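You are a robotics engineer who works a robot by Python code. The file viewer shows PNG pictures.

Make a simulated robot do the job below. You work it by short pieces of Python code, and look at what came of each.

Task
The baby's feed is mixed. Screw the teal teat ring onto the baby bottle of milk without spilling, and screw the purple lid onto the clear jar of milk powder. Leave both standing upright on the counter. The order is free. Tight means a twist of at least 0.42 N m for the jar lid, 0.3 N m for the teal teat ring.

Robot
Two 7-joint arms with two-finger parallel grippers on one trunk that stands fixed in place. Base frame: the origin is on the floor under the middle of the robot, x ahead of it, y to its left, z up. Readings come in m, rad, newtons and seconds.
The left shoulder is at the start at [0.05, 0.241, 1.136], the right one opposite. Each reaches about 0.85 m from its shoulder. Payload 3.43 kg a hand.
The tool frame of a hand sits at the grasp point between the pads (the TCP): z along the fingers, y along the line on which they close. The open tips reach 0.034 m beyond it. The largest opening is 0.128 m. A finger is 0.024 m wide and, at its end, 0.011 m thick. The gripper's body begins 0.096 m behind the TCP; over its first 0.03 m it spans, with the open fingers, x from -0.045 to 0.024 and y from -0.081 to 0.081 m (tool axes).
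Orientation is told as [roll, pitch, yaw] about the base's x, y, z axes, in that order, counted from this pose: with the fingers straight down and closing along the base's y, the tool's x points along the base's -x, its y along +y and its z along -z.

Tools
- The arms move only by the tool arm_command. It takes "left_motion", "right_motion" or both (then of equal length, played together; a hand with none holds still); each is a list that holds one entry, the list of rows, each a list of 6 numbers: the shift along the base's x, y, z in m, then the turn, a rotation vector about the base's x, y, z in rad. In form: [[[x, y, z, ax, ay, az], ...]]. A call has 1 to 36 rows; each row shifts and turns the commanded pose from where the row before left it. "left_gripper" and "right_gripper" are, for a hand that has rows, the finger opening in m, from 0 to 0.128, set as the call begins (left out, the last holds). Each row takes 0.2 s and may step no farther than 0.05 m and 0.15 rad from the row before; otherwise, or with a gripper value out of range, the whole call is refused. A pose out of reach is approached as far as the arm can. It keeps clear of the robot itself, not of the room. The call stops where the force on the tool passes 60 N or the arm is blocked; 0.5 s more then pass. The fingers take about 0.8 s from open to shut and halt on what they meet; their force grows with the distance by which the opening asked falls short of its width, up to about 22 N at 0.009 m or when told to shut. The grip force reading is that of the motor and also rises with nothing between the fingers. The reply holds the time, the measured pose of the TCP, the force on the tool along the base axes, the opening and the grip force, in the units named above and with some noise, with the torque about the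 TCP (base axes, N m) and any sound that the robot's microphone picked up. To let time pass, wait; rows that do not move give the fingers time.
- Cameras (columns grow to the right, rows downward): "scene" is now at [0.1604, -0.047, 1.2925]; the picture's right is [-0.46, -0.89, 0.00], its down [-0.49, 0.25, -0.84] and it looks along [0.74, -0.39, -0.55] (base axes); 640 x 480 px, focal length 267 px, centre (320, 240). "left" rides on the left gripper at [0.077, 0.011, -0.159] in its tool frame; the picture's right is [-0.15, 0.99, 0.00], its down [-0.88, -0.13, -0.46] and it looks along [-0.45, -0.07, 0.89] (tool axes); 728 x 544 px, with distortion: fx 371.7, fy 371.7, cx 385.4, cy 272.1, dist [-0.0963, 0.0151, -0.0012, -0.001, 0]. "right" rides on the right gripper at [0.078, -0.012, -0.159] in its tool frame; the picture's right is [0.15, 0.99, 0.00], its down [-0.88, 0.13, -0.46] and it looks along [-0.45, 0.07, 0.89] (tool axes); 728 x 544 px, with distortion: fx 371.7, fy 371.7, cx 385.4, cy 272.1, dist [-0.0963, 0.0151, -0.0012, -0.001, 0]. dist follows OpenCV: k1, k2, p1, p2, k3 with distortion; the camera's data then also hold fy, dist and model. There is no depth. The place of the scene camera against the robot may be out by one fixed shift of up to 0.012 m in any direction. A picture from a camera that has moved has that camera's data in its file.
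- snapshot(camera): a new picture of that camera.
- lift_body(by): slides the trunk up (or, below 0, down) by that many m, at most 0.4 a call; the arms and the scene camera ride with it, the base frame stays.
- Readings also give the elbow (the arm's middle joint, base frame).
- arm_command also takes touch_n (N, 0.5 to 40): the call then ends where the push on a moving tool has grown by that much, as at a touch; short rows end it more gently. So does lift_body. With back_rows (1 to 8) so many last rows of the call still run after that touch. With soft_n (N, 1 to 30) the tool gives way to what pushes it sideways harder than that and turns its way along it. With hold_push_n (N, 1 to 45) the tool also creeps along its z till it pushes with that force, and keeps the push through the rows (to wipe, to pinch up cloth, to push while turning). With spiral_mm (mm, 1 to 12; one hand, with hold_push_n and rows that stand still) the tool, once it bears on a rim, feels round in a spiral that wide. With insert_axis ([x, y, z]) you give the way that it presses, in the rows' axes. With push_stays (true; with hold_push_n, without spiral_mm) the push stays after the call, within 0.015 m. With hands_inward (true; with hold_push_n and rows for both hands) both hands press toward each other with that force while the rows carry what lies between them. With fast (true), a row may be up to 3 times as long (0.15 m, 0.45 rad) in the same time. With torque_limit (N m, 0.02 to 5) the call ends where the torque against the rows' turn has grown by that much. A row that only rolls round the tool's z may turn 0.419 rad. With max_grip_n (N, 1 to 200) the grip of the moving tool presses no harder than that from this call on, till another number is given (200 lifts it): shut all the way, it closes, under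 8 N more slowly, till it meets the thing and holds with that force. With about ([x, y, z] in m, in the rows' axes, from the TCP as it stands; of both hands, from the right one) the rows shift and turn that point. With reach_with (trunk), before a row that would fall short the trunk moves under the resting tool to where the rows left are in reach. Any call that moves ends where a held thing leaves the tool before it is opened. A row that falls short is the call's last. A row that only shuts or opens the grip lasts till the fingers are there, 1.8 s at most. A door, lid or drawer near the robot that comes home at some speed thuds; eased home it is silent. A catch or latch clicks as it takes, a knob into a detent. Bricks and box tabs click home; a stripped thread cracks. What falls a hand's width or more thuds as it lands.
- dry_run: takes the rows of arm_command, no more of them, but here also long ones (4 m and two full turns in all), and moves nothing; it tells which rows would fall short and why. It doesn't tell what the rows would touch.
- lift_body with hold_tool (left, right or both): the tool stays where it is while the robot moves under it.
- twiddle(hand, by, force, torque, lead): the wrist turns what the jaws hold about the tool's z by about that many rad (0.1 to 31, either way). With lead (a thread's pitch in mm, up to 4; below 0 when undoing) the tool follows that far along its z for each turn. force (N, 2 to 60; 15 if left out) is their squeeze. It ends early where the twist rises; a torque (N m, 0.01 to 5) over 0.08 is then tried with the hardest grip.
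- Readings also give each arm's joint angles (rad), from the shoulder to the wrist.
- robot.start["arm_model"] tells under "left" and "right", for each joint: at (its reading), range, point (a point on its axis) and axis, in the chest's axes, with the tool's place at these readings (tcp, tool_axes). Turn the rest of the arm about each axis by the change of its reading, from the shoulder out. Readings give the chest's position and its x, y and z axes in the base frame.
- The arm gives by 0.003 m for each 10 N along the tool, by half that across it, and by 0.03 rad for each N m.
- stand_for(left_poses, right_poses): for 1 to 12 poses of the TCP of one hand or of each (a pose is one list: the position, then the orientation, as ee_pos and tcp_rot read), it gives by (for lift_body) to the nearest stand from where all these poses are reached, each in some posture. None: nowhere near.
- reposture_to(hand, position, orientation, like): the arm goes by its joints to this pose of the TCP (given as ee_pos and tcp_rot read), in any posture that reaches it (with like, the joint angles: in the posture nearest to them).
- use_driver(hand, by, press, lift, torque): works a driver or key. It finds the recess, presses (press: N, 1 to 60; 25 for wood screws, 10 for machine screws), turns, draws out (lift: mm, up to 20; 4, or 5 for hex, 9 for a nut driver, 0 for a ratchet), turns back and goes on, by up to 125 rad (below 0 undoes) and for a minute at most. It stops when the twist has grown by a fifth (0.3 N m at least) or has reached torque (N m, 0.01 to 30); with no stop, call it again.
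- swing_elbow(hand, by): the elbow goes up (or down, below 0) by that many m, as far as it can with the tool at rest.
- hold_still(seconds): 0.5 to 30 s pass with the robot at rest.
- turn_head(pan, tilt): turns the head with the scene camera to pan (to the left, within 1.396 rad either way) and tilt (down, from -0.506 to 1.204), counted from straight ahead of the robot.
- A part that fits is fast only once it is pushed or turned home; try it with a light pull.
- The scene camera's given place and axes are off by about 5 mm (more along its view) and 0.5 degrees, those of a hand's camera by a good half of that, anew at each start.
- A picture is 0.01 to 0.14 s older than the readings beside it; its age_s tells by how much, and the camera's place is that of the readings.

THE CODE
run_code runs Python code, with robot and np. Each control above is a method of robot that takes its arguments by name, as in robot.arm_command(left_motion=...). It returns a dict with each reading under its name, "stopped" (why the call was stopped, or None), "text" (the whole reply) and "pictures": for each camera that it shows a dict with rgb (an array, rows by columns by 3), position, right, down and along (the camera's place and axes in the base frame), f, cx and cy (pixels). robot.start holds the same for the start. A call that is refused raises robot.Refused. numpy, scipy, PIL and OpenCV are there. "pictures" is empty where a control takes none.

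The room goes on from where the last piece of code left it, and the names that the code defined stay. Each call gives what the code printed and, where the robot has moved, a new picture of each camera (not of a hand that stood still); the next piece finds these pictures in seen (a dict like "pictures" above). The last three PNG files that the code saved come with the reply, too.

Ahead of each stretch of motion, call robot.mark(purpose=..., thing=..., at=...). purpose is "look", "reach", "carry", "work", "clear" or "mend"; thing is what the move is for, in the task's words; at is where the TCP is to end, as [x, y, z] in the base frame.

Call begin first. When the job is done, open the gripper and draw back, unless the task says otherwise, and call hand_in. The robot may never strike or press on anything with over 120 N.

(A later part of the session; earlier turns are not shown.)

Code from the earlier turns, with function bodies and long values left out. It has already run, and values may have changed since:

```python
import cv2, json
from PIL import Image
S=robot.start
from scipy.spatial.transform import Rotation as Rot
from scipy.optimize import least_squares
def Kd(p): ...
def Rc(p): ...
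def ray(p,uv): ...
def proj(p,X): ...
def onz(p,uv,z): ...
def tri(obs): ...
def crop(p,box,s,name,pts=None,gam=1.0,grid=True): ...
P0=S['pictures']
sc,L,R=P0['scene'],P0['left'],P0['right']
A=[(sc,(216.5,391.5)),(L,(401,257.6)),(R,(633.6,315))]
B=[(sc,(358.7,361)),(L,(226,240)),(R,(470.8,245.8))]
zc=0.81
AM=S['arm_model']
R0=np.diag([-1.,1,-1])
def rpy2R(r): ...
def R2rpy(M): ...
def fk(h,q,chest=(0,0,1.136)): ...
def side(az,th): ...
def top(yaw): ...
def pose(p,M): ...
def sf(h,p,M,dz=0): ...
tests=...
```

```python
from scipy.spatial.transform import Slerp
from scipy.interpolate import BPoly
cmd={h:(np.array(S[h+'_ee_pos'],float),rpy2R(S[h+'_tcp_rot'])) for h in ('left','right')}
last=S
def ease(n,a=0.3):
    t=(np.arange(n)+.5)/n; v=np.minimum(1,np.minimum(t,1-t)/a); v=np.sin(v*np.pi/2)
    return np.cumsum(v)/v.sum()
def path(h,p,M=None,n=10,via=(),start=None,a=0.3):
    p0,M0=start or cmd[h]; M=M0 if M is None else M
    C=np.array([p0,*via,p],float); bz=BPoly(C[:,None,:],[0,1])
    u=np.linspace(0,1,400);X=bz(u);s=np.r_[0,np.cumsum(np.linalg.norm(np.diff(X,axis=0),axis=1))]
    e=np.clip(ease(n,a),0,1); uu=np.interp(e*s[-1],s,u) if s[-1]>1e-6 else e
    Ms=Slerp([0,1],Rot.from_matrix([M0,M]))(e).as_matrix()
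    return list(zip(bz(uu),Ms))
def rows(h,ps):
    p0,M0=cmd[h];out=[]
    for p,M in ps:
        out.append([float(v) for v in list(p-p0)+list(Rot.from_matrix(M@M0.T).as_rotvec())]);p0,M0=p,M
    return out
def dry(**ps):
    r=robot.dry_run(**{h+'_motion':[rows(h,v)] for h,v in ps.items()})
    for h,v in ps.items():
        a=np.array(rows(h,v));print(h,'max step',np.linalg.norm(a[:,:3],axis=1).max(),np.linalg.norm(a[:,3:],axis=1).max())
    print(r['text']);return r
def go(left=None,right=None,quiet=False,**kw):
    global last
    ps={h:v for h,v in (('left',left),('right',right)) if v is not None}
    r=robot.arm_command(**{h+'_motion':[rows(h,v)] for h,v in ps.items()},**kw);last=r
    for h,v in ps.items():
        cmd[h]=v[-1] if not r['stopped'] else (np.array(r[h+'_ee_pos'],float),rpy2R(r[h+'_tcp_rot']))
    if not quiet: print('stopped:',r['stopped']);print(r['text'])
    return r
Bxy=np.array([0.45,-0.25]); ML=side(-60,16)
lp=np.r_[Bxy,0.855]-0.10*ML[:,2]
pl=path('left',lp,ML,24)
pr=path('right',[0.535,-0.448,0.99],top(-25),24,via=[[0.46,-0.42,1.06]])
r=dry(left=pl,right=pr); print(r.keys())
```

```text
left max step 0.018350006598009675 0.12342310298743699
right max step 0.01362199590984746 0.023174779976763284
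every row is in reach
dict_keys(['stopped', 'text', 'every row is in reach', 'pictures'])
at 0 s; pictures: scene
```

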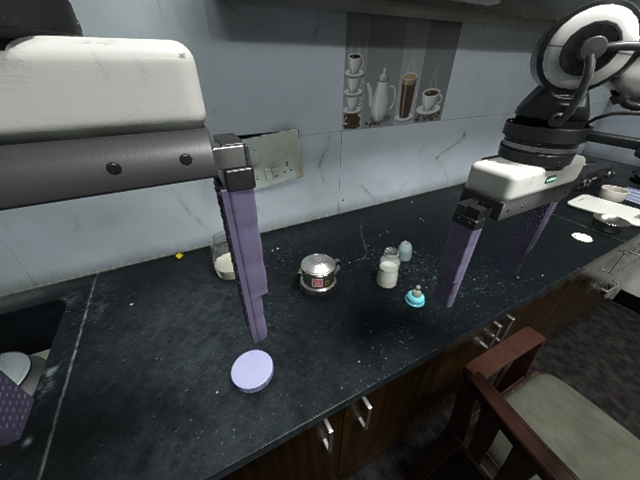

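```python
robot.mark(purpose='reach',thing='baby bottle of milk',at=[0.55,-0.452,0.905])
r=go(left=pl,right=pr,left_gripper=0.09,right_gripper=0.085)
LOG=[]
def snap(*cams):
    out={}
    for c in (cams or ('scene','left','right')):
        s=robot.snapshot(camera=c); out[c]=s['pictures'][c]; out[c]['rd']={k:v for k,v in s.items() if k not in('pictures',)}; out[c]['cmd']=dict(cmd)
    LOG.append(out);return out
P1=snap()
print(P1['left']['rd'])
print(cmd['left'][0],R2rpy(cmd['left'][1]),cmd['right'][0],R2rpy(cmd['right'][1]))
```

```text
stopped: None
clock: 5.3
left_ee_pos: [0.4021, -0.1637, 0.8842]
left_tcp_rot: [-0.002, 1.289, 2.092]
left_ft_force: [-0.5, -0.6, -0.2]
left_wrist_torque: [0.02, -0.02, 0.01]
left_finger_gap: 0.0901
left_grip_force: 0.0
left_joint angles: [0.353, 0.206, -1.016, 1.976, -2.862, 0.681, 0.155]
left_elbow: [0.1665, 0.2875, 0.851]
right_ee_pos: [0.5347, -0.448, 0.9893]
right_tcp_rot: [0.0, 0.002, -0.435]
right_ft_force: [0.3, -0.3, -0.7]
right_wrist_torque: [0.0, 0.04, -0.02]
right_finger_gap: 0.0844
right_grip_force: 0.1
right_joint angles: [-0.86, 2.395, 0.506, 1.138, -0.881, 1.365, -2.67]
right_elbow: [0.2395, -0.4462, 1.2771]
left joints allow a turn about the tool's z of: [3.142, -0.698]
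right joints allow a turn about the tool's z of: [5.76, -0.349]
trunk travel left (down, up): [-0.307, 0.094]
chest position: [0.0001, -0.0002, 1.1362]
chest axes: [[1.0, 0.0, 0.0], [0.0, 1.0, 0.0], [0.0, 0.0, 1.0]]
head pan, tilt: [-0.48, 0.581]
{'stopped': None, 'text': 'taken', 'taken': ''}
[ 0.4019 -0.1668  0.8826] [0.     1.2915 2.0944] [ 0.535 -0.448  0.99 ] [ 0.      0.     -0.4363]
at 5 s; pictures: scene, right, left
```

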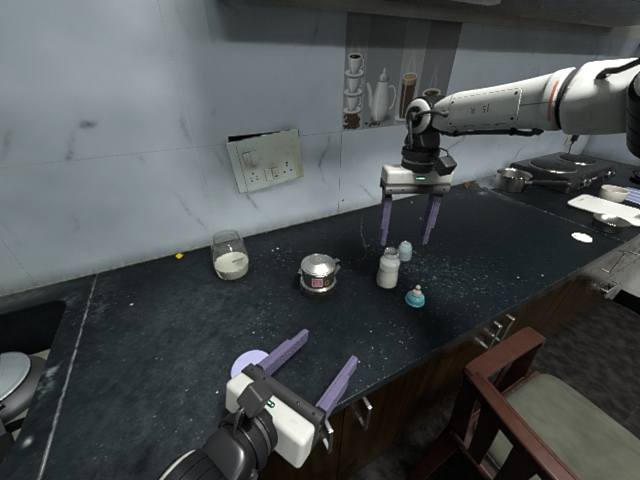

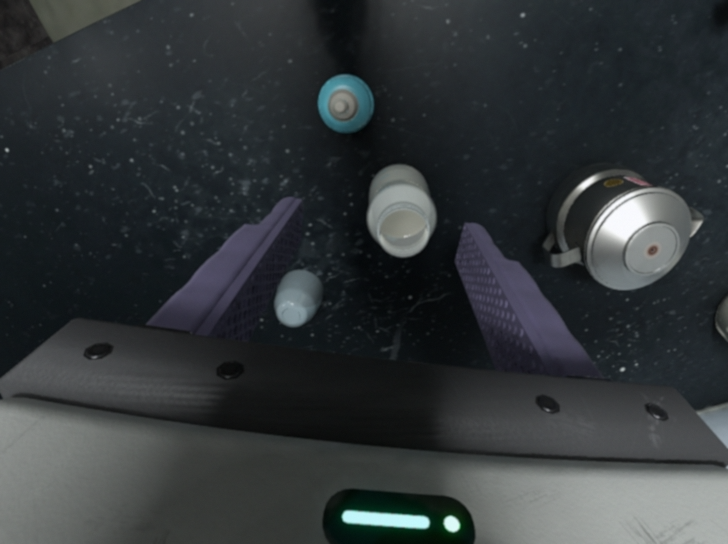

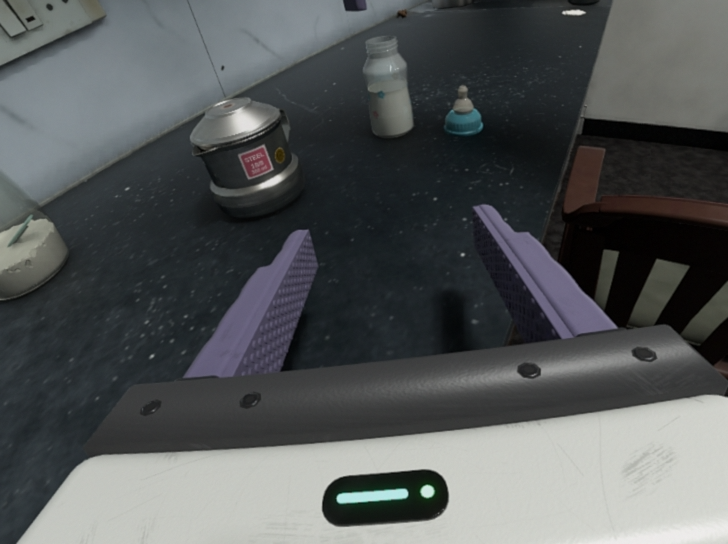

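```python
P1s=P1
crop(P1['right'],(305,60,455,270),6,'a.png')
crop(P1['left'],(350,25,500,150),9,'b.png')
crop(P1['scene'],(200,220,270,290),14,'c.png')
for c in P1: print(c,P1[c]['position'],seen[c]['position'],P1[c]['along'],seen[c]['along'])
```

```text
scene [ 0.1604 -0.047   1.2928] [ 0.1604 -0.047   1.2928] [ 0.7417 -0.3855 -0.5489] [ 0.7417 -0.3855 -0.5489]
left [ 0.3278 -0.0565  1.0018] [ 0.3278 -0.0565  1.0018] [ 0.4232 -0.5985 -0.6801] [ 0.4232 -0.5985 -0.6801]
right [ 0.4588 -0.4273  1.1494] [ 0.4588 -0.4273  1.1494] [ 0.4325 -0.1292 -0.8923] [ 0.4325 -0.1292 -0.8923]
at 5 s; pictures: a.png, b.png, c.png
```

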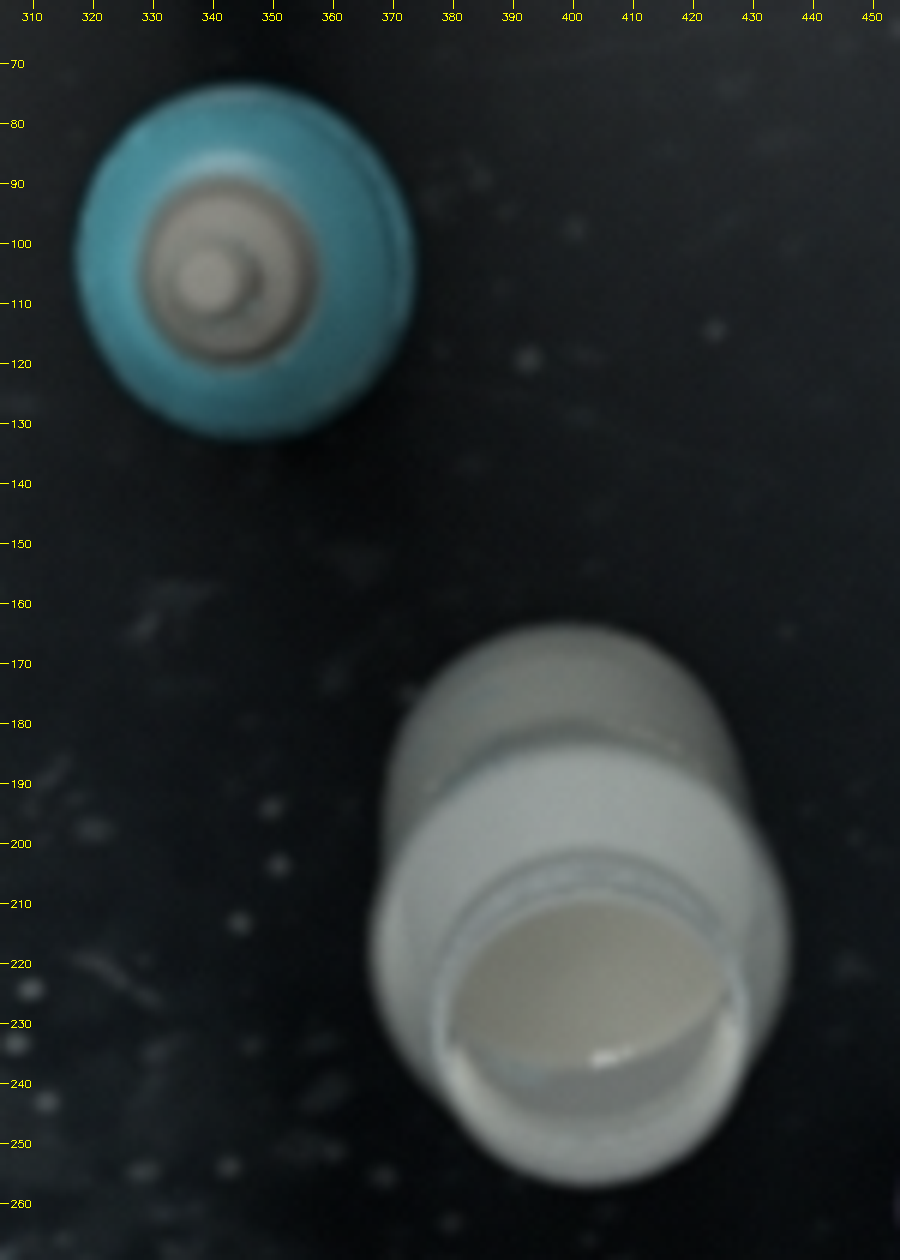

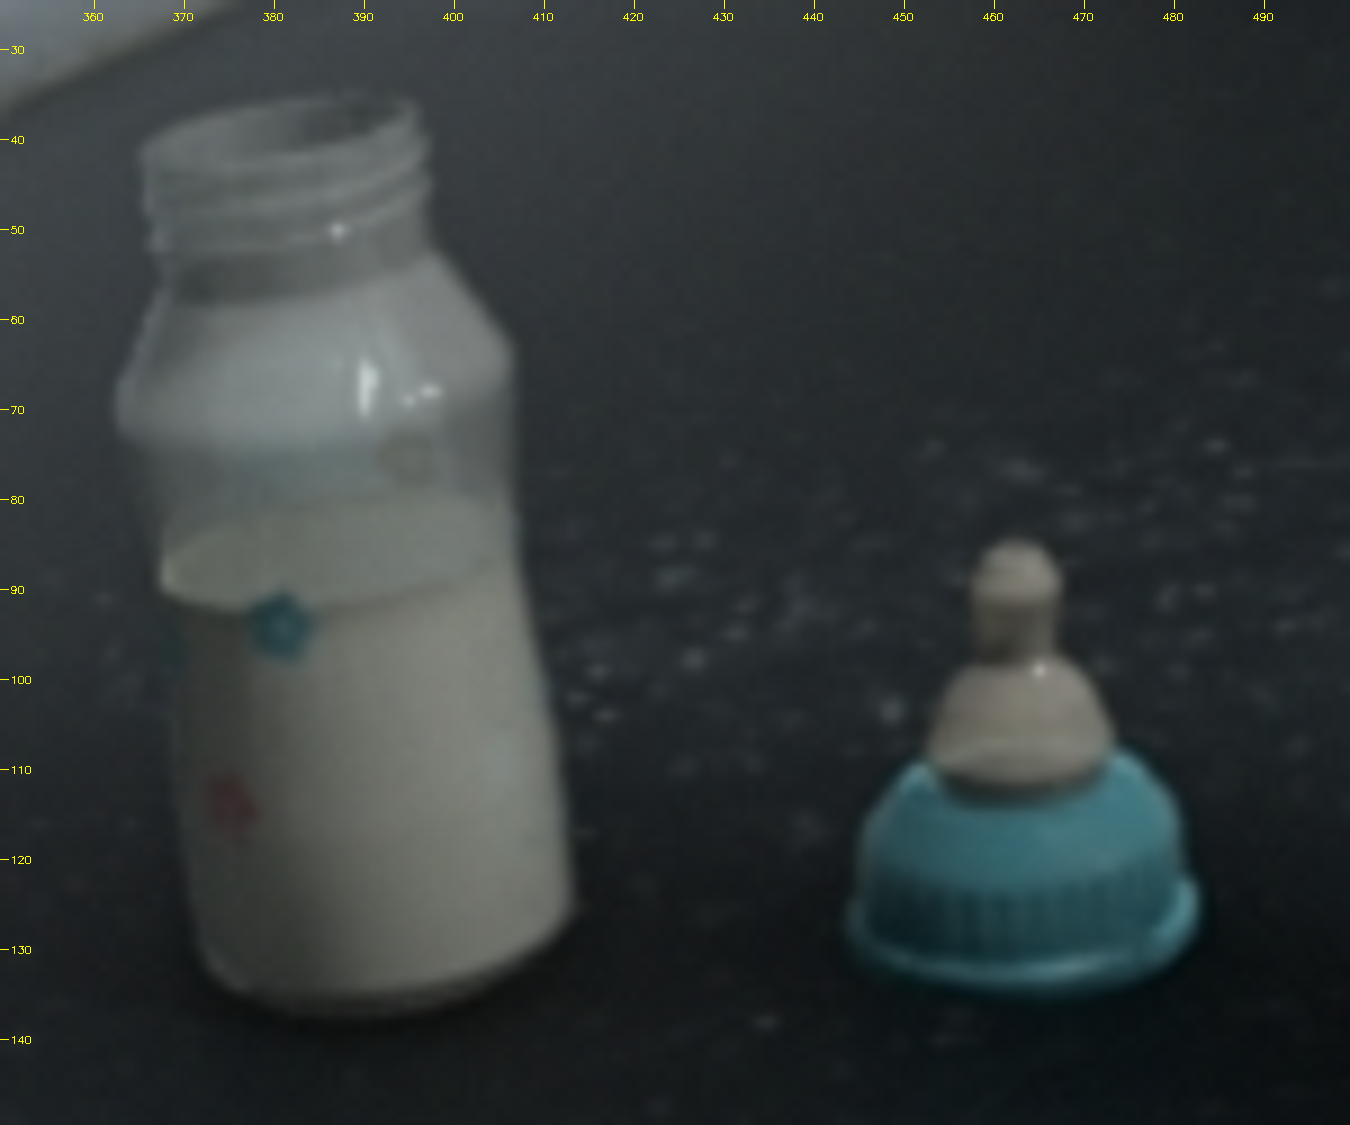

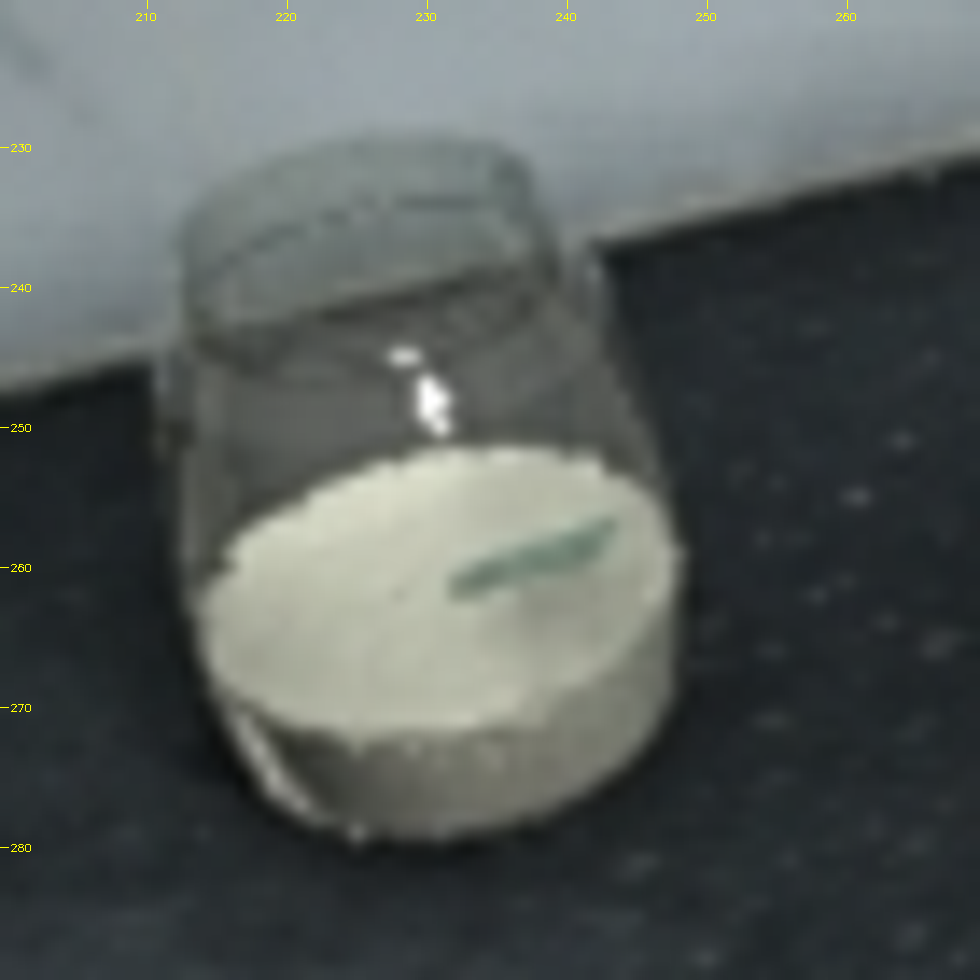

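```python
CAL={c:np.zeros(6) for c in ('scene','left','right')}; ZC=0.812
def cor(p,c,cal=None,extra=None):
    d=(cal or CAL)[c].copy()
    if extra is not None: d=d+extra
    M=Rc(p); q=dict(p); q['position']=np.array(p['position'])+M.T@d[:3]
    M2=Rot.from_rotvec(d[3:]).as_matrix().T@M; q['right'],q['down'],q['along']=M2; return q
res=0.001; gx=np.arange(0.355,0.93,res); gy=np.arange(-0.85,0.2,res)
GX,GY=np.meshgrid(gx,gy)
def rect(p,c):
    q=cor(p,c); X=np.c_[GX.ravel(),GY.ravel(),np.full(GX.size,ZC)]
    Xc=(X-q['position'])@Rc(q).T; K,d=Kd(q)
    x=Xc[:,0]/Xc[:,2];y=Xc[:,1]/Xc[:,2];r2=x*x+y*y;f=1+d[0]*r2+d[1]*r2*r2
    u=K[0,0]*(x*f+2*d[2]*x*y+d[3]*(r2+2*x*x))+K[0,2];v=K[1,1]*(y*f+d[2]*(r2+2*y*y)+2*d[3]*x*y)+K[1,2]
    ok=(Xc[:,2]>0.02)&(r2<2.2)&(u>2)&(v>2)&(u<p['rgb'].shape[1]-3)&(v<(320 if c!='scene' else 478))
    im=cv2.remap(p['rgb'],u.reshape(GX.shape).astype('f'),v.reshape(GX.shape).astype('f'),cv2.INTER_CUBIC).astype('f')
    g=im.mean(2); md=cv2.medianBlur(im.astype(np.uint8),9).astype('f')
    bad=(md.mean(2)>85)|((md[...,0]+md[...,2])/2-md[...,1]>4)|~ok.reshape(GX.shape)
    hp=cv2.GaussianBlur(g,(0,0),1.3)-cv2.GaussianBlur(g,(0,0),5)
    return hp,cv2.dilate(bad.astype(np.uint8),np.ones((9,9)))>0,q
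def match(views,W=22,Sr=9,thr=0.72):
    RR=[rect(p,c) for p,c in views];out=[]
    for i in range(len(views)):
      for j in range(i+1,len(views)):
        a,ba,qa=RR[i];b,bb,qb=RR[j];n=0
        for y in range(W+Sr,len(gy)-W-Sr-1,30):
          for x in range(W+Sr,len(gx)-W-Sr-1,30):
            if ba[y-W:y+W+1,x-W:x+W+1].any() or bb[y-W-3:y+W+4,x-W-3:x+W+4].any(): continue
            m=cv2.matchTemplate(b[y-W-Sr:y+W+Sr+1,x-W-Sr:x+W+Sr+1],a[y-W:y+W+1,x-W:x+W+1],cv2.TM_CCOEFF_NORMED)
            _,mx,_,(u,v)=cv2.minMaxLoc(m)
            if mx<thr or min(u,v)==0 or max(u,v)==2*Sr: continue
            du=.5*(m[v,u-1]-m[v,u+1])/(m[v,u-1]-2*mx+m[v,u+1]);dv=.5*(m[v-1,u]-m[v+1,u])/(m[v-1,u]-2*mx+m[v+1,u])
            out.append((i,j,proj(qa,[gx[x],gy[y],ZC])[0],proj(qb,[gx[x]+(u+du-Sr)*res,gy[y]+(v+dv-Sr)*res,ZC])[0]));n+=1
        if n: print((i,j,n),end=' ')
    return out
def nrm(p,uv):
    K,d=Kd(p); x=cv2.undistortPointsIter(np.array(uv,float).reshape(-1,1,2),K,d,None,None,(3,50,1e-9))[:,0]; return np.c_[x,np.ones(len(x))]
def ba(views,ms,pts=(),zprior=None,known=()):
    global ZC
    cams=list(CAL);G={}
    for i,j,a,b in ms: G.setdefault((i,j),[]).append((a,b))
    G={k:(nrm(views[k[0]][0],[a for a,b in v]),nrm(views[k[1]][0],[b for a,b in v])) for k,v in G.items()}
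    sig={'scene':[.007,.007,.009,.008,.008,.008],'left':[.002,.002,.003,.004,.004,.004],'right':[.002,.002,.003,.004,.004,.004]}
    def f(x):
        cal={c:x[6*k:6*k+6] for k,c in enumerate(cams)};z=x[18];ex=x[19:].reshape(-1,6)
        Q=[cor(p,c,cal,ex[k]) for k,(p,c) in enumerate(views)];r=[]
        for (i,j),(a,b) in G.items():
            X=[]
            for q,n in ((Q[i],a),(Q[j],b)):
                v=n@Rc(q);X.append(q['position']+v*((z-q['position'][2])/v[:,2])[:,None])
            r.append((X[0]-X[1])[:,:2].ravel()/0.0006)
        for o in pts:
            X,_=tri([(Q[i],uv) for i,uv in o])
            for i,uv in o: r.append((proj(Q[i],X)[0]-uv)/0.5)
        for i,X,uv,s in known: r.append((proj(Q[i],X)[0]-uv)/s)
        for c in cams: r.append(cal[c]/sig[c])
        r.append((ex/[.0004,.0004,.0004,.001,.001,.001]).ravel())
        if zprior: r.append([(z-zprior[0])/zprior[1]])
        return np.concatenate(r)
    x0=np.r_[np.concatenate([CAL[c] for c in cams]),ZC,np.zeros(6*len(views))]
    s=least_squares(f,x0,loss='soft_l1',x_scale=0.001,f_scale=1.5)
    sd=np.sqrt(np.diag(np.linalg.inv(s.jac.T@s.jac)))
    for k,c in enumerate(cams): CAL[c]=s.x[6*k:6*k+6];print('\n',c,CAL[c],sd[6*k:6*k+6],end='')
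    ZC=s.x[18];print('\nZC',ZC,sd[18],'median res',np.median(abs(s.fun)));print(s.x[19:].reshape(-1,6))
views=[(P1['scene'],'scene'),(P0['left'],'left'),(P0['right'],'right'),(P1['left'],'left'),(P1['right'],'right')]
ms=match(views)
pts=[[(0,(417.8,286.3)),(1,(107,311.5)),(2,(282.4,293.2)),(3,(462.6,89.3)),(4,(339.3,106))]]
ba(views,ms,pts)
```

```text
(0, 1, 37) (0, 2, 26) (0, 3, 7) (0, 4, 44) (1, 2, 26) (2, 4, 21) 
 scene [-0.0066 -0.0068 -0.0039 -0.0041  0.0047 -0.0025] [0.001  0.0013 0.0023 0.0018 0.002  0.0019]
 left [ 0.001   0.0065 -0.0006  0.0107 -0.0063  0.0042] [0.0009 0.001  0.0023 0.0024 0.0018 0.0022]
 right [ 0.0017  0.0027  0.0068  0.001  -0.0014  0.0038] [0.001  0.001  0.0022 0.0019 0.0015 0.0022]
ZC 0.8189046503148568 0.0019436280456645919 median res 0.2883662444188214
[[-0.     -0.     -0.     -0.0001  0.0001 -0.    ]
 [-0.0001  0.0001  0.0002 -0.0013  0.0007  0.0002]
 [ 0.0003  0.     -0.0002  0.0001  0.0004  0.0006]
 [ 0.0001  0.     -0.0002  0.0027 -0.0012  0.    ]
 [-0.0002  0.      0.0003 -0.     -0.0005 -0.0004]]
at 5 s; pictures: none, as the robot has not moved
```

```python
def tcp(r,h): return np.array(r[h+'_ee_pos'],float),rpy2R(r[h+'_tcp_rot'])
def tips(r,h,w=0.008):
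    p,M=tcp(r,h);g=r[h+'_finger_gap']/2
    return np.array([p+M@[x,s*g,0.034] for s in(-1,1) for x in (-0.012,-w,0,w,0.012)])
r1=last
ims=[]
for c,boxes in (('right',[(255,185,325,265),(440,205,510,285)]),('left',[(270,215,340,295),(455,195,525,275)])):
    ims.append(np.hstack([crop(P1[c],b,9,None,pts=proj(P1[c],tips(r1,c)),gam=.55) for b in boxes]))
Image.fromarray(ims[0]).save('a.png');Image.fromarray(ims[1]).save('b.png')
Image.fromarray(np.vstack([crop(P1['scene'],b,12,None,pts=proj(cor(P1['scene'],'scene'),tips(r1,h)),gam=.7) for b,h in (((360,215,450,255),'right'),((280,320,370,375),'left'))])).save('c.png')
for c in ('left','right'):
    for P,r in ((P0,S),(P1,r1)):
        p,M=tcp(r,c);print(c,M.T@(P[c]['position']-p),M.T@P[c]['along'],M.T@P[c]['right'])
```

```text
left [ 0.0788  0.0118 -0.1596] [-0.4504 -0.0684  0.8902] [-0.1453  0.9895  0.0026]
left [ 0.0768  0.0107 -0.1576] [-0.4503 -0.0672  0.8902] [-0.1456  0.9893  0.001 ]
right [ 0.079  -0.0118 -0.1594] [-0.4505  0.0686  0.8902] [ 0.1477  0.9891 -0.0014]
right [ 0.0779 -0.0132 -0.1599] [-0.4485  0.0651  0.8914] [0.1473 0.9892 0.0018]
at 5 s; pictures: a.png, b.png, c.png
```

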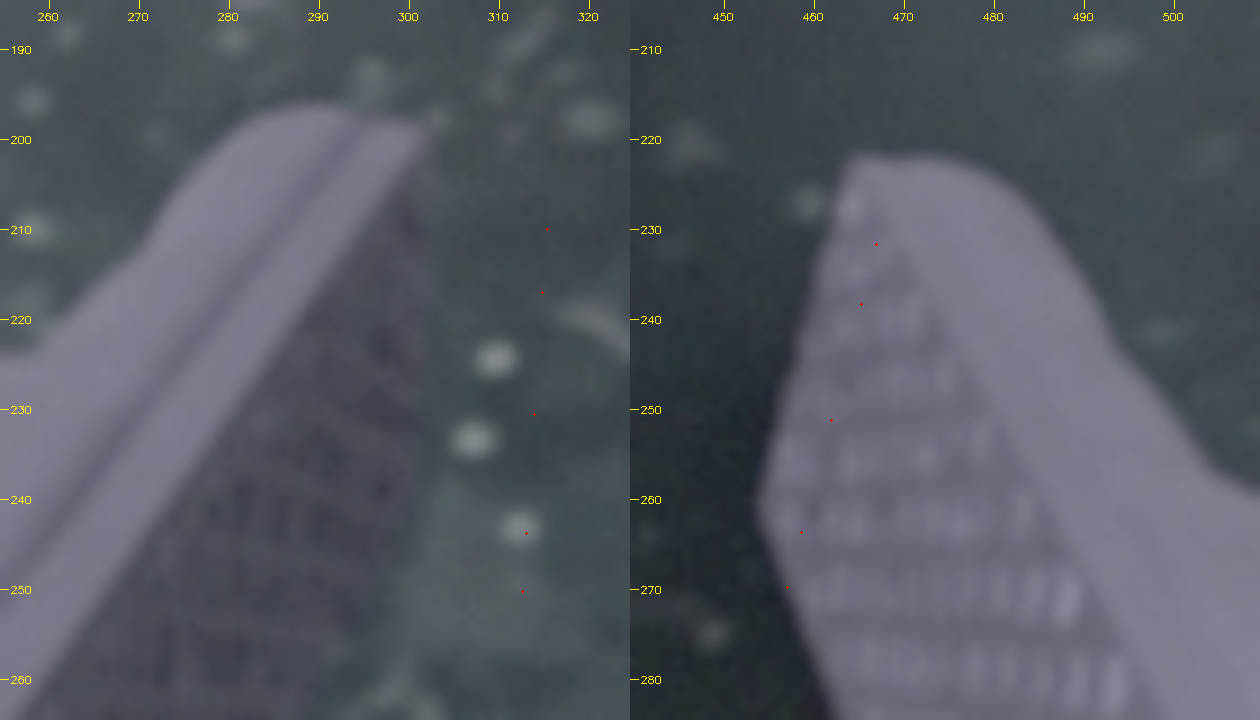

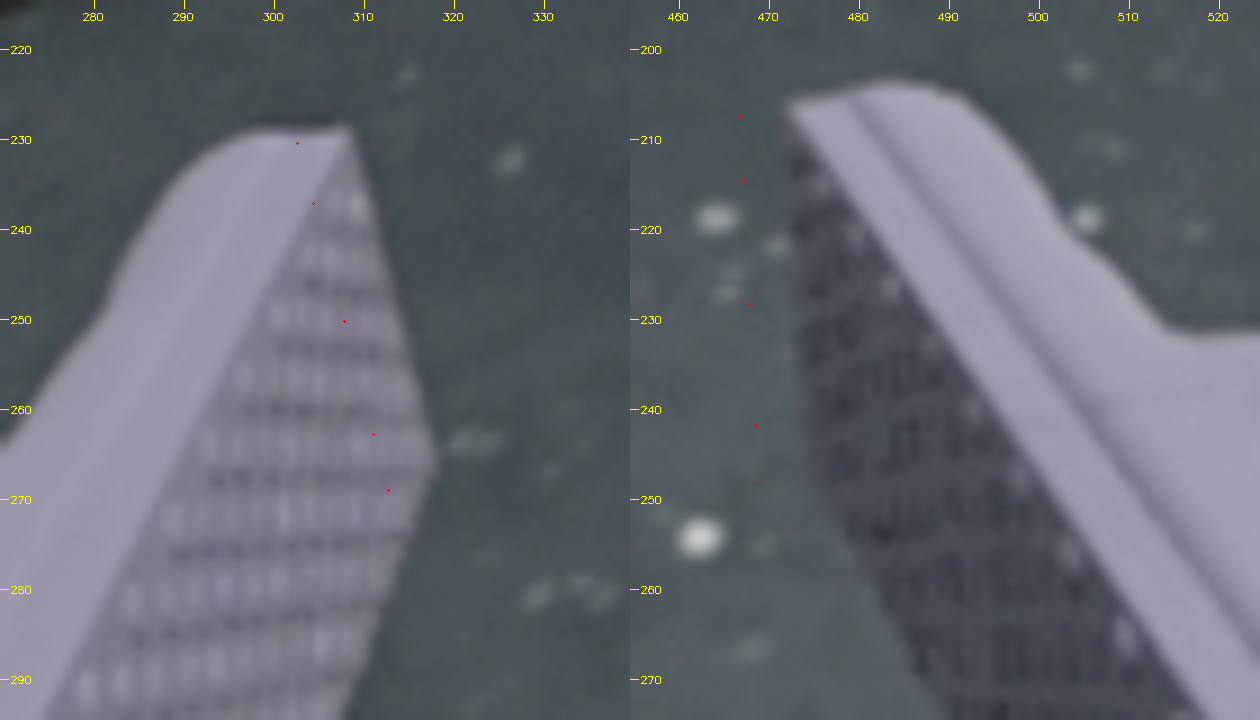

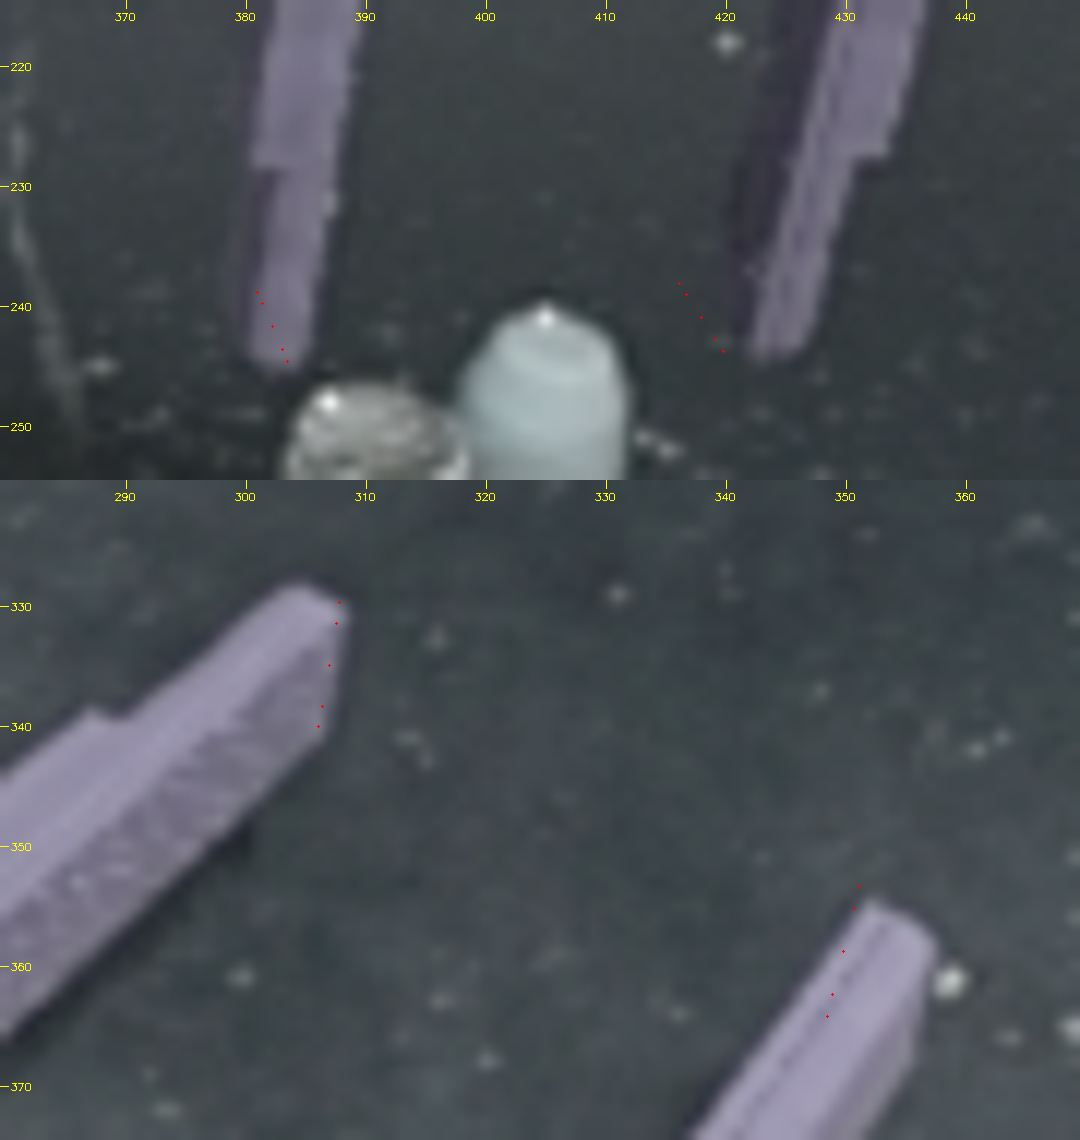

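```python
MS={'left':[],'right':[]}
def addmount(P,r):
    for c in ('left','right'):
        if c in P:
            p,M=tcp(r,c);MS[c].append((M.T@(P[c]['position']-p),Rc(P[c])@M))
addmount(P0,S);addmount(P1,r1)
def mount(c):
    t={'left':np.array([0.0774,0.0113,-0.159]),'right':np.array([0.078,-0.012,-0.1593])}[c]
    return t,Rot.from_matrix([m for _,m in MS[c]]).mean().as_matrix()
def camtcp(p,c):
    t,Q=mount(c);M=Rc(p).T@Q;return p['position']-M@t,M
def corner(p,c,x,s,gap):
    o,M=camtcp(p,c);return o+M@[x*0.012,s*(gap/2+0.0013),0.034]
known=[(4,corner(P1['right'],'right',1,-1,.085),(302.3,198.2),.7),(4,corner(P1['right'],'right',1,1,.085),(464.3,221.7),.7),(4,corner(P1['right'],'right',-1,1,.085),(453.6,261.3),.7),
(2,corner(R,'right',1,1,.128),(503.8,227.6),.7),
(3,corner(P1['left'],'left',1,-1,.09),(308.4,228.7),.7),(3,corner(P1['left'],'left',-1,-1,.09),(318.2,266.3),.7),(3,corner(P1['left'],'left',1,1,.09),(471.7,205.9),.7),(1,corner(L,'left',1,-1,.128),(274.8,233.6),.7),
(0,corner(P1['left'],'left',1,-1,.09),(308.6,330.5),.7),(0,corner(P1['left'],'left',-1,-1,.09),(306.4,340.8),.7),(0,corner(P1['left'],'left',1,1,.09),(352,354.2),.7),
(0,corner(P1['right'],'right',1,1,.085),(384.7,245.5),.7),(0,corner(P1['right'],'right',1,-1,.085),(421.7,244.5),.7)]
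ms=match(views,thr=0.68)
ba(views,ms,pts,known=known)
for i,X,uv,s in known: print(i,proj(cor(*views[i]),X)[0]-uv)
print(tri([(cor(*views[i]),uv) for i,uv in pts[0]]))
for c in ('left','right'): print(camtcp(P0[c],c)[0],camtcp(P1[c],c)[0])
```

```text
(0, 1, 36) (0, 2, 39) (0, 3, 83) (0, 4, 56) (1, 2, 24) (1, 3, 15) (1, 4, 4) (2, 3, 27) (2, 4, 19) (3, 4, 33) 
 scene [-0.0057 -0.0071 -0.0049 -0.0009  0.0003 -0.0032] [0.0007 0.0008 0.0008 0.0014 0.0014 0.0013]
 left [-0.0024  0.0008 -0.0037 -0.003   0.0001  0.0007] [0.0005 0.0004 0.0008 0.0009 0.0011 0.0011]
 right [ 0.0023  0.0043  0.0061 -0.0018  0.0006  0.0004] [0.0004 0.0005 0.0006 0.0015 0.0011 0.0012]
ZC 0.8207010463273496 0.0003187062275429057 median res 0.20523157425308045
[[-0.     -0.     -0.     -0.      0.     -0.    ]
 [ 0.0002  0.0001  0.0003 -0.0003  0.001   0.0006]
 [-0.0002 -0.0001  0.0001  0.0003 -0.0003 -0.0002]
 [-0.0003 -0.     -0.0004  0.0001 -0.001  -0.0006]
 [ 0.0003  0.0002 -0.     -0.0004  0.0003  0.0002]]
4 [0.069  0.4671]
4 [0.8863 0.3031]
4 [1.4534 0.3766]
2 [-0.7263  0.1468]
3 [-2.387   0.2758]
3 [-2.4889  0.3505]
3 [-1.0969  0.0922]
1 [-0.9725  0.0917]
0 [-0.4635 -0.4182]
0 [-0.0089 -0.4078]
0 [0.3979 0.1875]
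0 [-0.4446  0.0099]
0 [0.2814 0.1191]
(array([ 0.4682, -0.4613,  0.8654]), [0.0010794598247611492, 0.0007771594230282094, 0.0004499981835325753, 0.0008525526972392579, 0.00024731964867507245])
[0.3037 0.0085 1.164 ] [ 0.4031 -0.1645  0.8832]
[ 0.3109 -0.3673  1.0748] [ 0.534  -0.4494  0.9898]
at 5 s; pictures: none, as the robot has not moved
```

```python
Rr,Ll,Ss=cor(P1['right'],'right'),cor(P1['left'],'left'),cor(P1['scene'],'scene')
mouth,e=tri([(Rr,(403.2,232)),(Ll,(380.6,38.8)),(Ss,(391.3,250.3))]);print('mouth',mouth,e)
def prof(p,xy,uvs):
    out=[]
    for uv in uvs:
        o,v=ray(p,uv);t=((xy-o[:2])@v[:2])/(v[:2]@v[:2]);X=o+t*v
        out.append((round(float(np.cross(np.r_[v[:2]/np.linalg.norm(v[:2]),0],np.r_[X[:2]-xy,0])[2])*1000,1),round((X[2]-ZC)*1000,1)))
    return np.array(out)
print(prof(Ll,mouth[:2],[(365,41),(396,36.5),(367.5,56),(397.3,51),(362.4,70),(406.8,64.5),(367,88),(407.5,84),(369.5,112),(411.5,108),(372,130),(413.5,124)]))
print('mouth R',[onz(Rr,u,mouth[2]) for u in [(376.8,231),(429.5,231),(403.2,257.3)]])
print('bulge R',[onz(Rr,u,ZC+0.073) for u in [(366,217),(436.5,216),(401.5,183)]])
print('base R',[onz(Rr,u,ZC+0.005) for u in [(399,163)]])
def circ(p,uvs,z):
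    X=np.array([onz(p,u,z)[:2] for u in uvs]);s=least_squares(lambda c:np.linalg.norm(X-c[:2],axis=1)-c[2],np.r_[X.mean(0),0.02],loss='soft_l1',f_scale=0.0003);return s.x,float(np.median(abs(s.fun)))
rc=circ(Rr,[(345,73),(373.8,103),(346,132.8),(317,102)],ZC+0.004);print('ring',rc, onz(Rr,(339.3,106),0.8654),onz(Rr,(342.6,104.6),0.846))
print(prof(Ll,rc[0][:2],[(443.8,127),(482.7,124.5),(445,121),(481,119),(447.5,114),(478,112),(452,109.3),(473.5,107.5),(462.6,84.6)]))
print('lid',onz(cor(L,'left'),(357.8,270.6),ZC+.013),onz(Ss,(252,369.2),ZC+.013))
```

```text
mouth [ 0.5506 -0.4401  0.9234] [0.0006615059660736986, 0.0009256676955804343, 0.0015435157026105352]
[[ 16.1 102.5]
 [-17.1 102. ]
 [ 16.   87.4]
 [-16.7  87.6]
 [ 24.1  74.2]
 [-25.4  72.6]
 [ 22.4  54.2]
 [-23.9  51.6]
 [ 24.2  26.6]
 [-25.7  23.8]
 [ 24.9   4.4]
 [-26.2   4.1]]
mouth R [array([ 0.5445, -0.4561,  0.9234]), array([ 0.5539, -0.4239,  0.9234]), array([ 0.567 , -0.4449,  0.9234])]
bulge R [array([ 0.5427, -0.4643,  0.8937]), array([ 0.5561, -0.4161,  0.8937]), array([ 0.5264, -0.4337,  0.8937])]
base R [array([ 0.5257, -0.4329,  0.8257])]
ring (array([ 0.4681, -0.4613,  0.0227]), 9.155506336436421e-05) [ 0.4681 -0.4616  0.8654] [ 0.468  -0.4613  0.846 ]
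[[ 22.1   2.5]
 [-22.8   2.8]
 [ 20.4   9.6]
 [-20.8   9.3]
 [ 17.2  17.6]
 [-17.3  17.6]
 [ 11.9  22.5]
 [-12.3  23. ]
 [ -0.5  48.9]]
lid [ 0.4684 -0.0613  0.8337] [ 0.4673 -0.0604  0.8337]
at 5 s; pictures: none, as the robot has not moved
```

```python
g=np.array([0.5498,-0.4398,0.880])
robot.mark(purpose='reach',thing='baby bottle of milk',at=g.tolist())
r=go(right=path('right',g,None,11,via=[[g[0],g[1],0.985],[g[0],g[1],0.95]]))
P2=snap('right');addmount(P2,r)
r=go(right=[cmd['right']],right_gripper=0.0,max_grip_n=15)
```

```text
stopped: None
clock: 7.9
left_ee_pos: [0.4018, -0.1638, 0.8842]
left_tcp_rot: [-0.002, 1.288, 2.092]
left_ft_force: [1.3, -0.5, -0.4]
left_wrist_torque: [0.04, -0.02, -0.01]
left_finger_gap: 0.0901
left_grip_force: 0.0
left_joint angles: [0.353, 0.206, -1.016, 1.977, -2.864, 0.681, 0.157]
left_elbow: [0.1665, 0.2875, 0.851]
right_ee_pos: [0.5505, -0.4413, 0.8803]
right_tcp_rot: [0.0, 0.002, -0.434]
right_ft_force: [-0.7, -0.4, -0.7]
right_wrist_torque: [0.01, -0.01, -0.01]
right_finger_gap: 0.0844
right_grip_force: 0.0
right_joint angles: [-1.103, 2.421, 0.515, 1.112, -0.876, 1.145, -2.665]
right_elbow: [0.2703, -0.4369, 1.2268]
right joints allow a turn about the tool's z of: [5.76, -0.349]
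trunk travel left (down, up): [-0.307, 0.094]
chest position: [0.0001, -0.0002, 1.1362]
chest axes: [[1.0, 0.0, 0.0], [0.0, 1.0, 0.0], [0.0, 0.0, 1.0]]
head pan, tilt: [-0.48, 0.581]
stopped: None
clock: 9.4
left_ee_pos: [0.4019, -0.1638, 0.8842]
left_tcp_rot: [-0.002, 1.288, 2.092]
left_ft_force: [0.7, -1.2, 0.3]
left_mean force: [0.05, -0.15, -0.03]
left_wrist_torque: [0.02, 0.03, 0.02]
left_finger_gap: 0.0901
left_grip_force: 0.1
left_joint angles: [0.353, 0.206, -1.016, 1.977, -2.864, 0.681, 0.157]
left_elbow: [0.1665, 0.2875, 0.851]
right_ee_pos: [0.5505, -0.4413, 0.8805]
right_tcp_rot: [0.001, 0.002, -0.434]
right_ft_force: [0.6, 0.2, 0.1]
right_mean force: [0.1, -0.13, 0.08]
right_wrist_torque: [-0.03, 0.0, -0.02]
right_finger_gap: 0.0496
right_grip_force: 14.5
right_joint angles: [-1.103, 2.421, 0.515, 1.112, -0.876, 1.145, -2.665]
right_elbow: [0.2698, -0.4406, 1.2321]
right joints allow a turn about the tool's z of: [5.76, -0.349]
trunk travel left (down, up): [-0.307, 0.094]
chest position: [0.0001, -0.0002, 1.1361]
chest axes: [[1.0, 0.0, 0.0], [0.0, 1.0, 0.0], [0.0, 0.0, 1.0]]
head pan, tilt: [-0.48, 0.581]
at 9 s; pictures: scene, right
```

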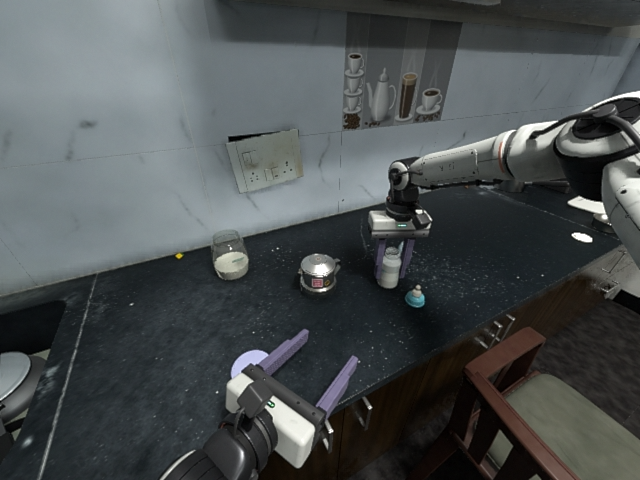

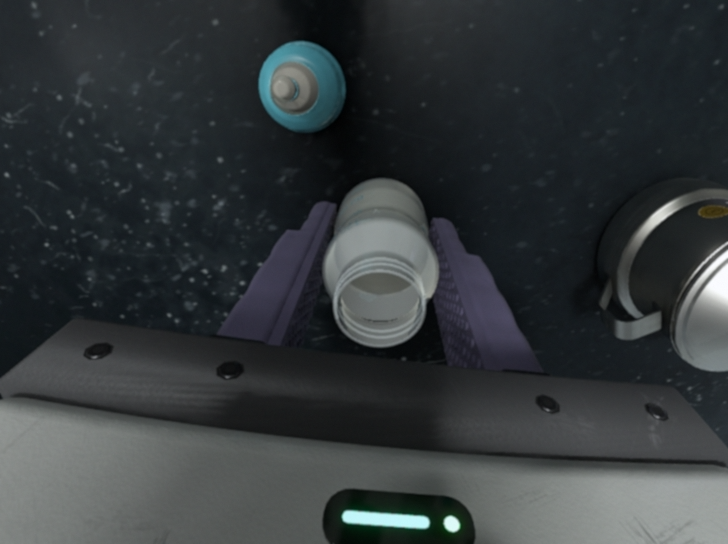

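```python
r3=last;P3=snap('right','left','scene')
print(camtcp(P2['right'],'right')[0],camtcp(P3['right'],'right')[0],R2rpy(camtcp(P3['right'],'right')[1]),camtcp(P3['left'],'left')[0],R2rpy(camtcp(P3['left'],'left')[1]))
def edges(p,c,rad,z,score,sign=-1,w=0.003,angs=None):
    im=cv2.GaussianBlur(score(p['rgb'].astype('f')),(0,0),0.7);out=[]
    for a in (np.arange(0,360,6) if angs is None else angs):
        a=np.radians(a);rr=np.linspace(rad-w,rad+w,61);uv=proj(p,np.c_[c[0]+rr*np.cos(a),c[1]+rr*np.sin(a),np.full(61,z)]).astype('f')
        v=cv2.remap(im,uv[None,:,0].copy(),uv[None,:,1].copy(),cv2.INTER_CUBIC)[0]
        d=sign*(v[6:]-v[:-6]);k=int(np.argmax(d));out.append(uv[k+3])
    return np.array(out,float)
teal=lambda a:a[...,2]+a[...,1]-1.0*a[...,0]
gray=lambda a:a.mean(2)
for P in (P1,P2,P3):
    q=cor(P['right'],'right');print(circ(q,edges(q,[0.468,-0.4613],0.0227,ZC+.003,teal),ZC+.003))
q=cor(P3['right'],'right');e=edges(q,[0.55,-0.4405],0.0165,0.923,gray,angs=np.arange(-100,50,6),w=0.002);print(circ(q,e,0.923))
crop(q,(300,170,470,360),6,'a.png',pts=e)
Bp=np.r_[Bxy,0.883]
pc=path('right',Bp,top(-12),20,via=[g+[0,0,0.04],g+[-0.03,0.04,0.04],Bp+[0.01,-0.04,0.035],Bp+[0,0,0.035]])
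dry(right=pc);
```

```text
[ 0.5496 -0.4408  0.8791] [ 0.5495 -0.4409  0.8793] [ 0.0005 -0.0006 -0.4337] [ 0.4029 -0.1647  0.8832] [-0.0001  1.289   2.0933]
(array([ 0.4683, -0.4615,  0.0224]), 0.00018923621343480343)
(array([ 0.4694, -0.4606,  0.0225]), 0.00021827646001085395)
(array([ 0.4694, -0.4605,  0.0225]), 0.000176113276704859)
(array([ 0.5501, -0.4414,  0.0166]), 3.6356141623256066e-05)
right max step 0.015736762842348595 0.014487484301021323
every row is in reach
at 10 s; pictures: scene, a.png
```

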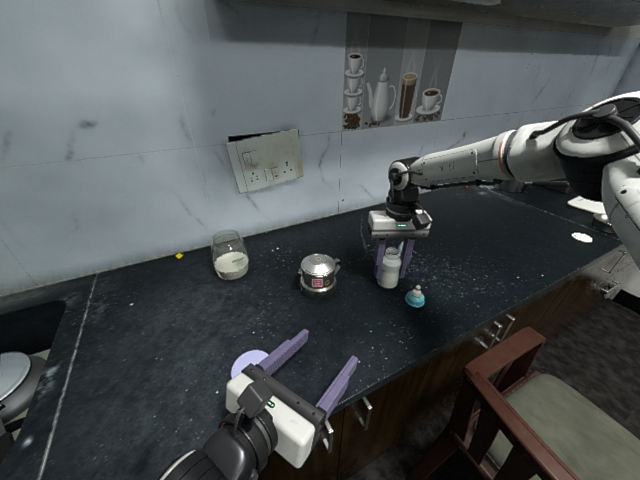

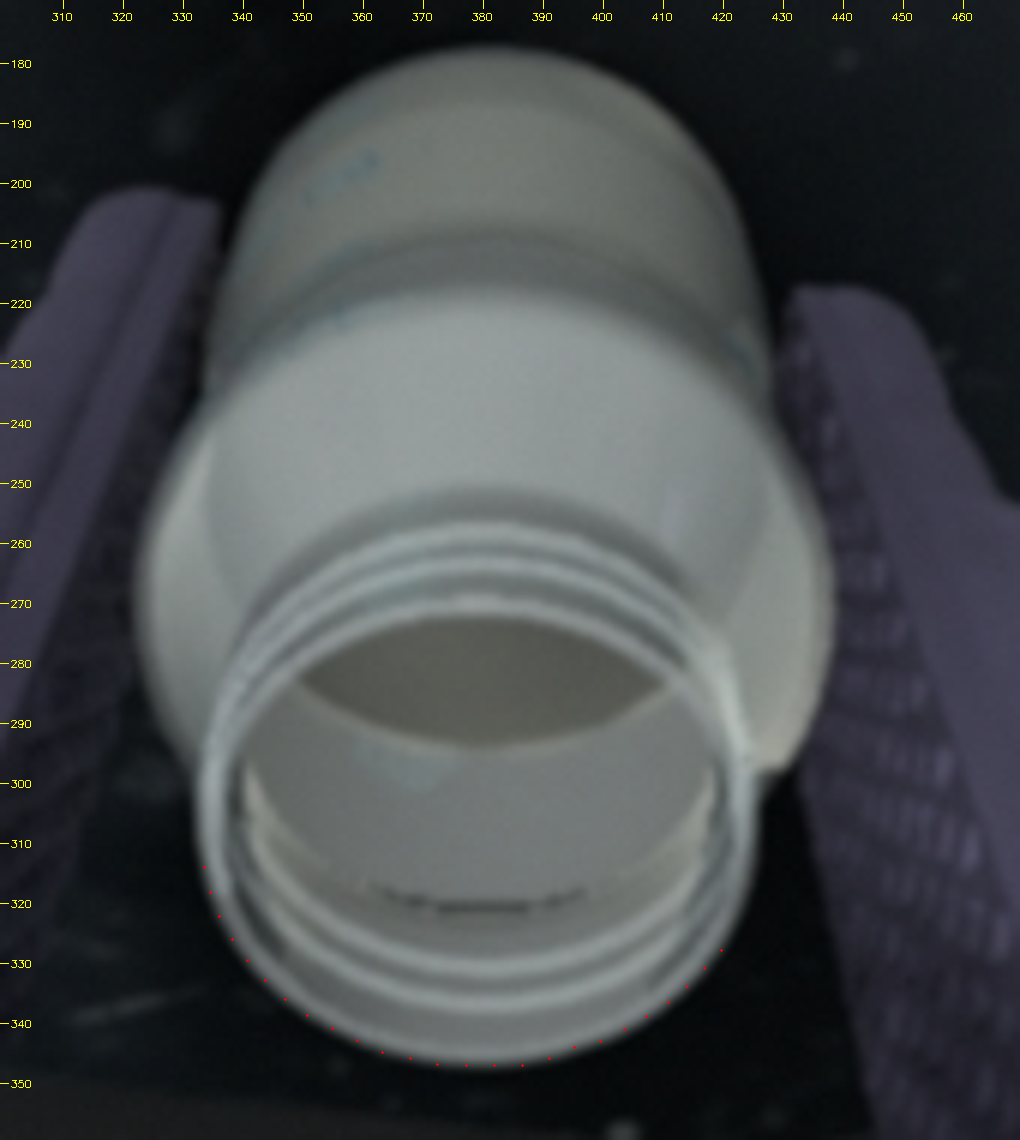

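```python
def brief(r,hs=('left','right')):
    print('t',r['clock'],'stopped',r['stopped'])
    for l in r['text'].split('\n'):
        if any(l.startswith(h) for h in hs) or not l.startswith(('left','right','clock','trunk','chest','head')): print(' ',l)
Bp=np.r_[Bxy,0.880]
pc=path('right',Bp,top(-12),20,via=[g+[0,0,0.04],g+[-0.03,0.04,0.04],Bp+[0.01,-0.04,0.04],Bp+[0,0,0.04]],a=0.4)
robot.mark(purpose='carry',thing='baby bottle of milk',at=Bp.tolist())
r=go(right=pc,quiet=True);brief(r,['right'])
P4=snap();addmount(P4,r)
crop(P4['left'],(300,60,480,240),5,'a.png',gam=.7)
```

```text
t 14.0 stopped None
  right_ee_pos: [0.4499, -0.2509, 0.8792]
  right_tcp_rot: [0.001, -0.002, -0.21]
  right_ft_force: [0.5, 0.2, -1.1]
  right_wrist_torque: [0.01, 0.01, 0.0]
  right_finger_gap: 0.0494
  right_grip_force: 14.7
  right_joint angles: [-0.918, 2.485, 0.606, 1.848, -1.148, 0.981, -2.122]
  right_elbow: [0.2609, -0.419, 1.2766]
  right joints allow a turn about the tool's z of: [5.061, -0.873]
at 14 s; pictures: scene, right, a.png
```

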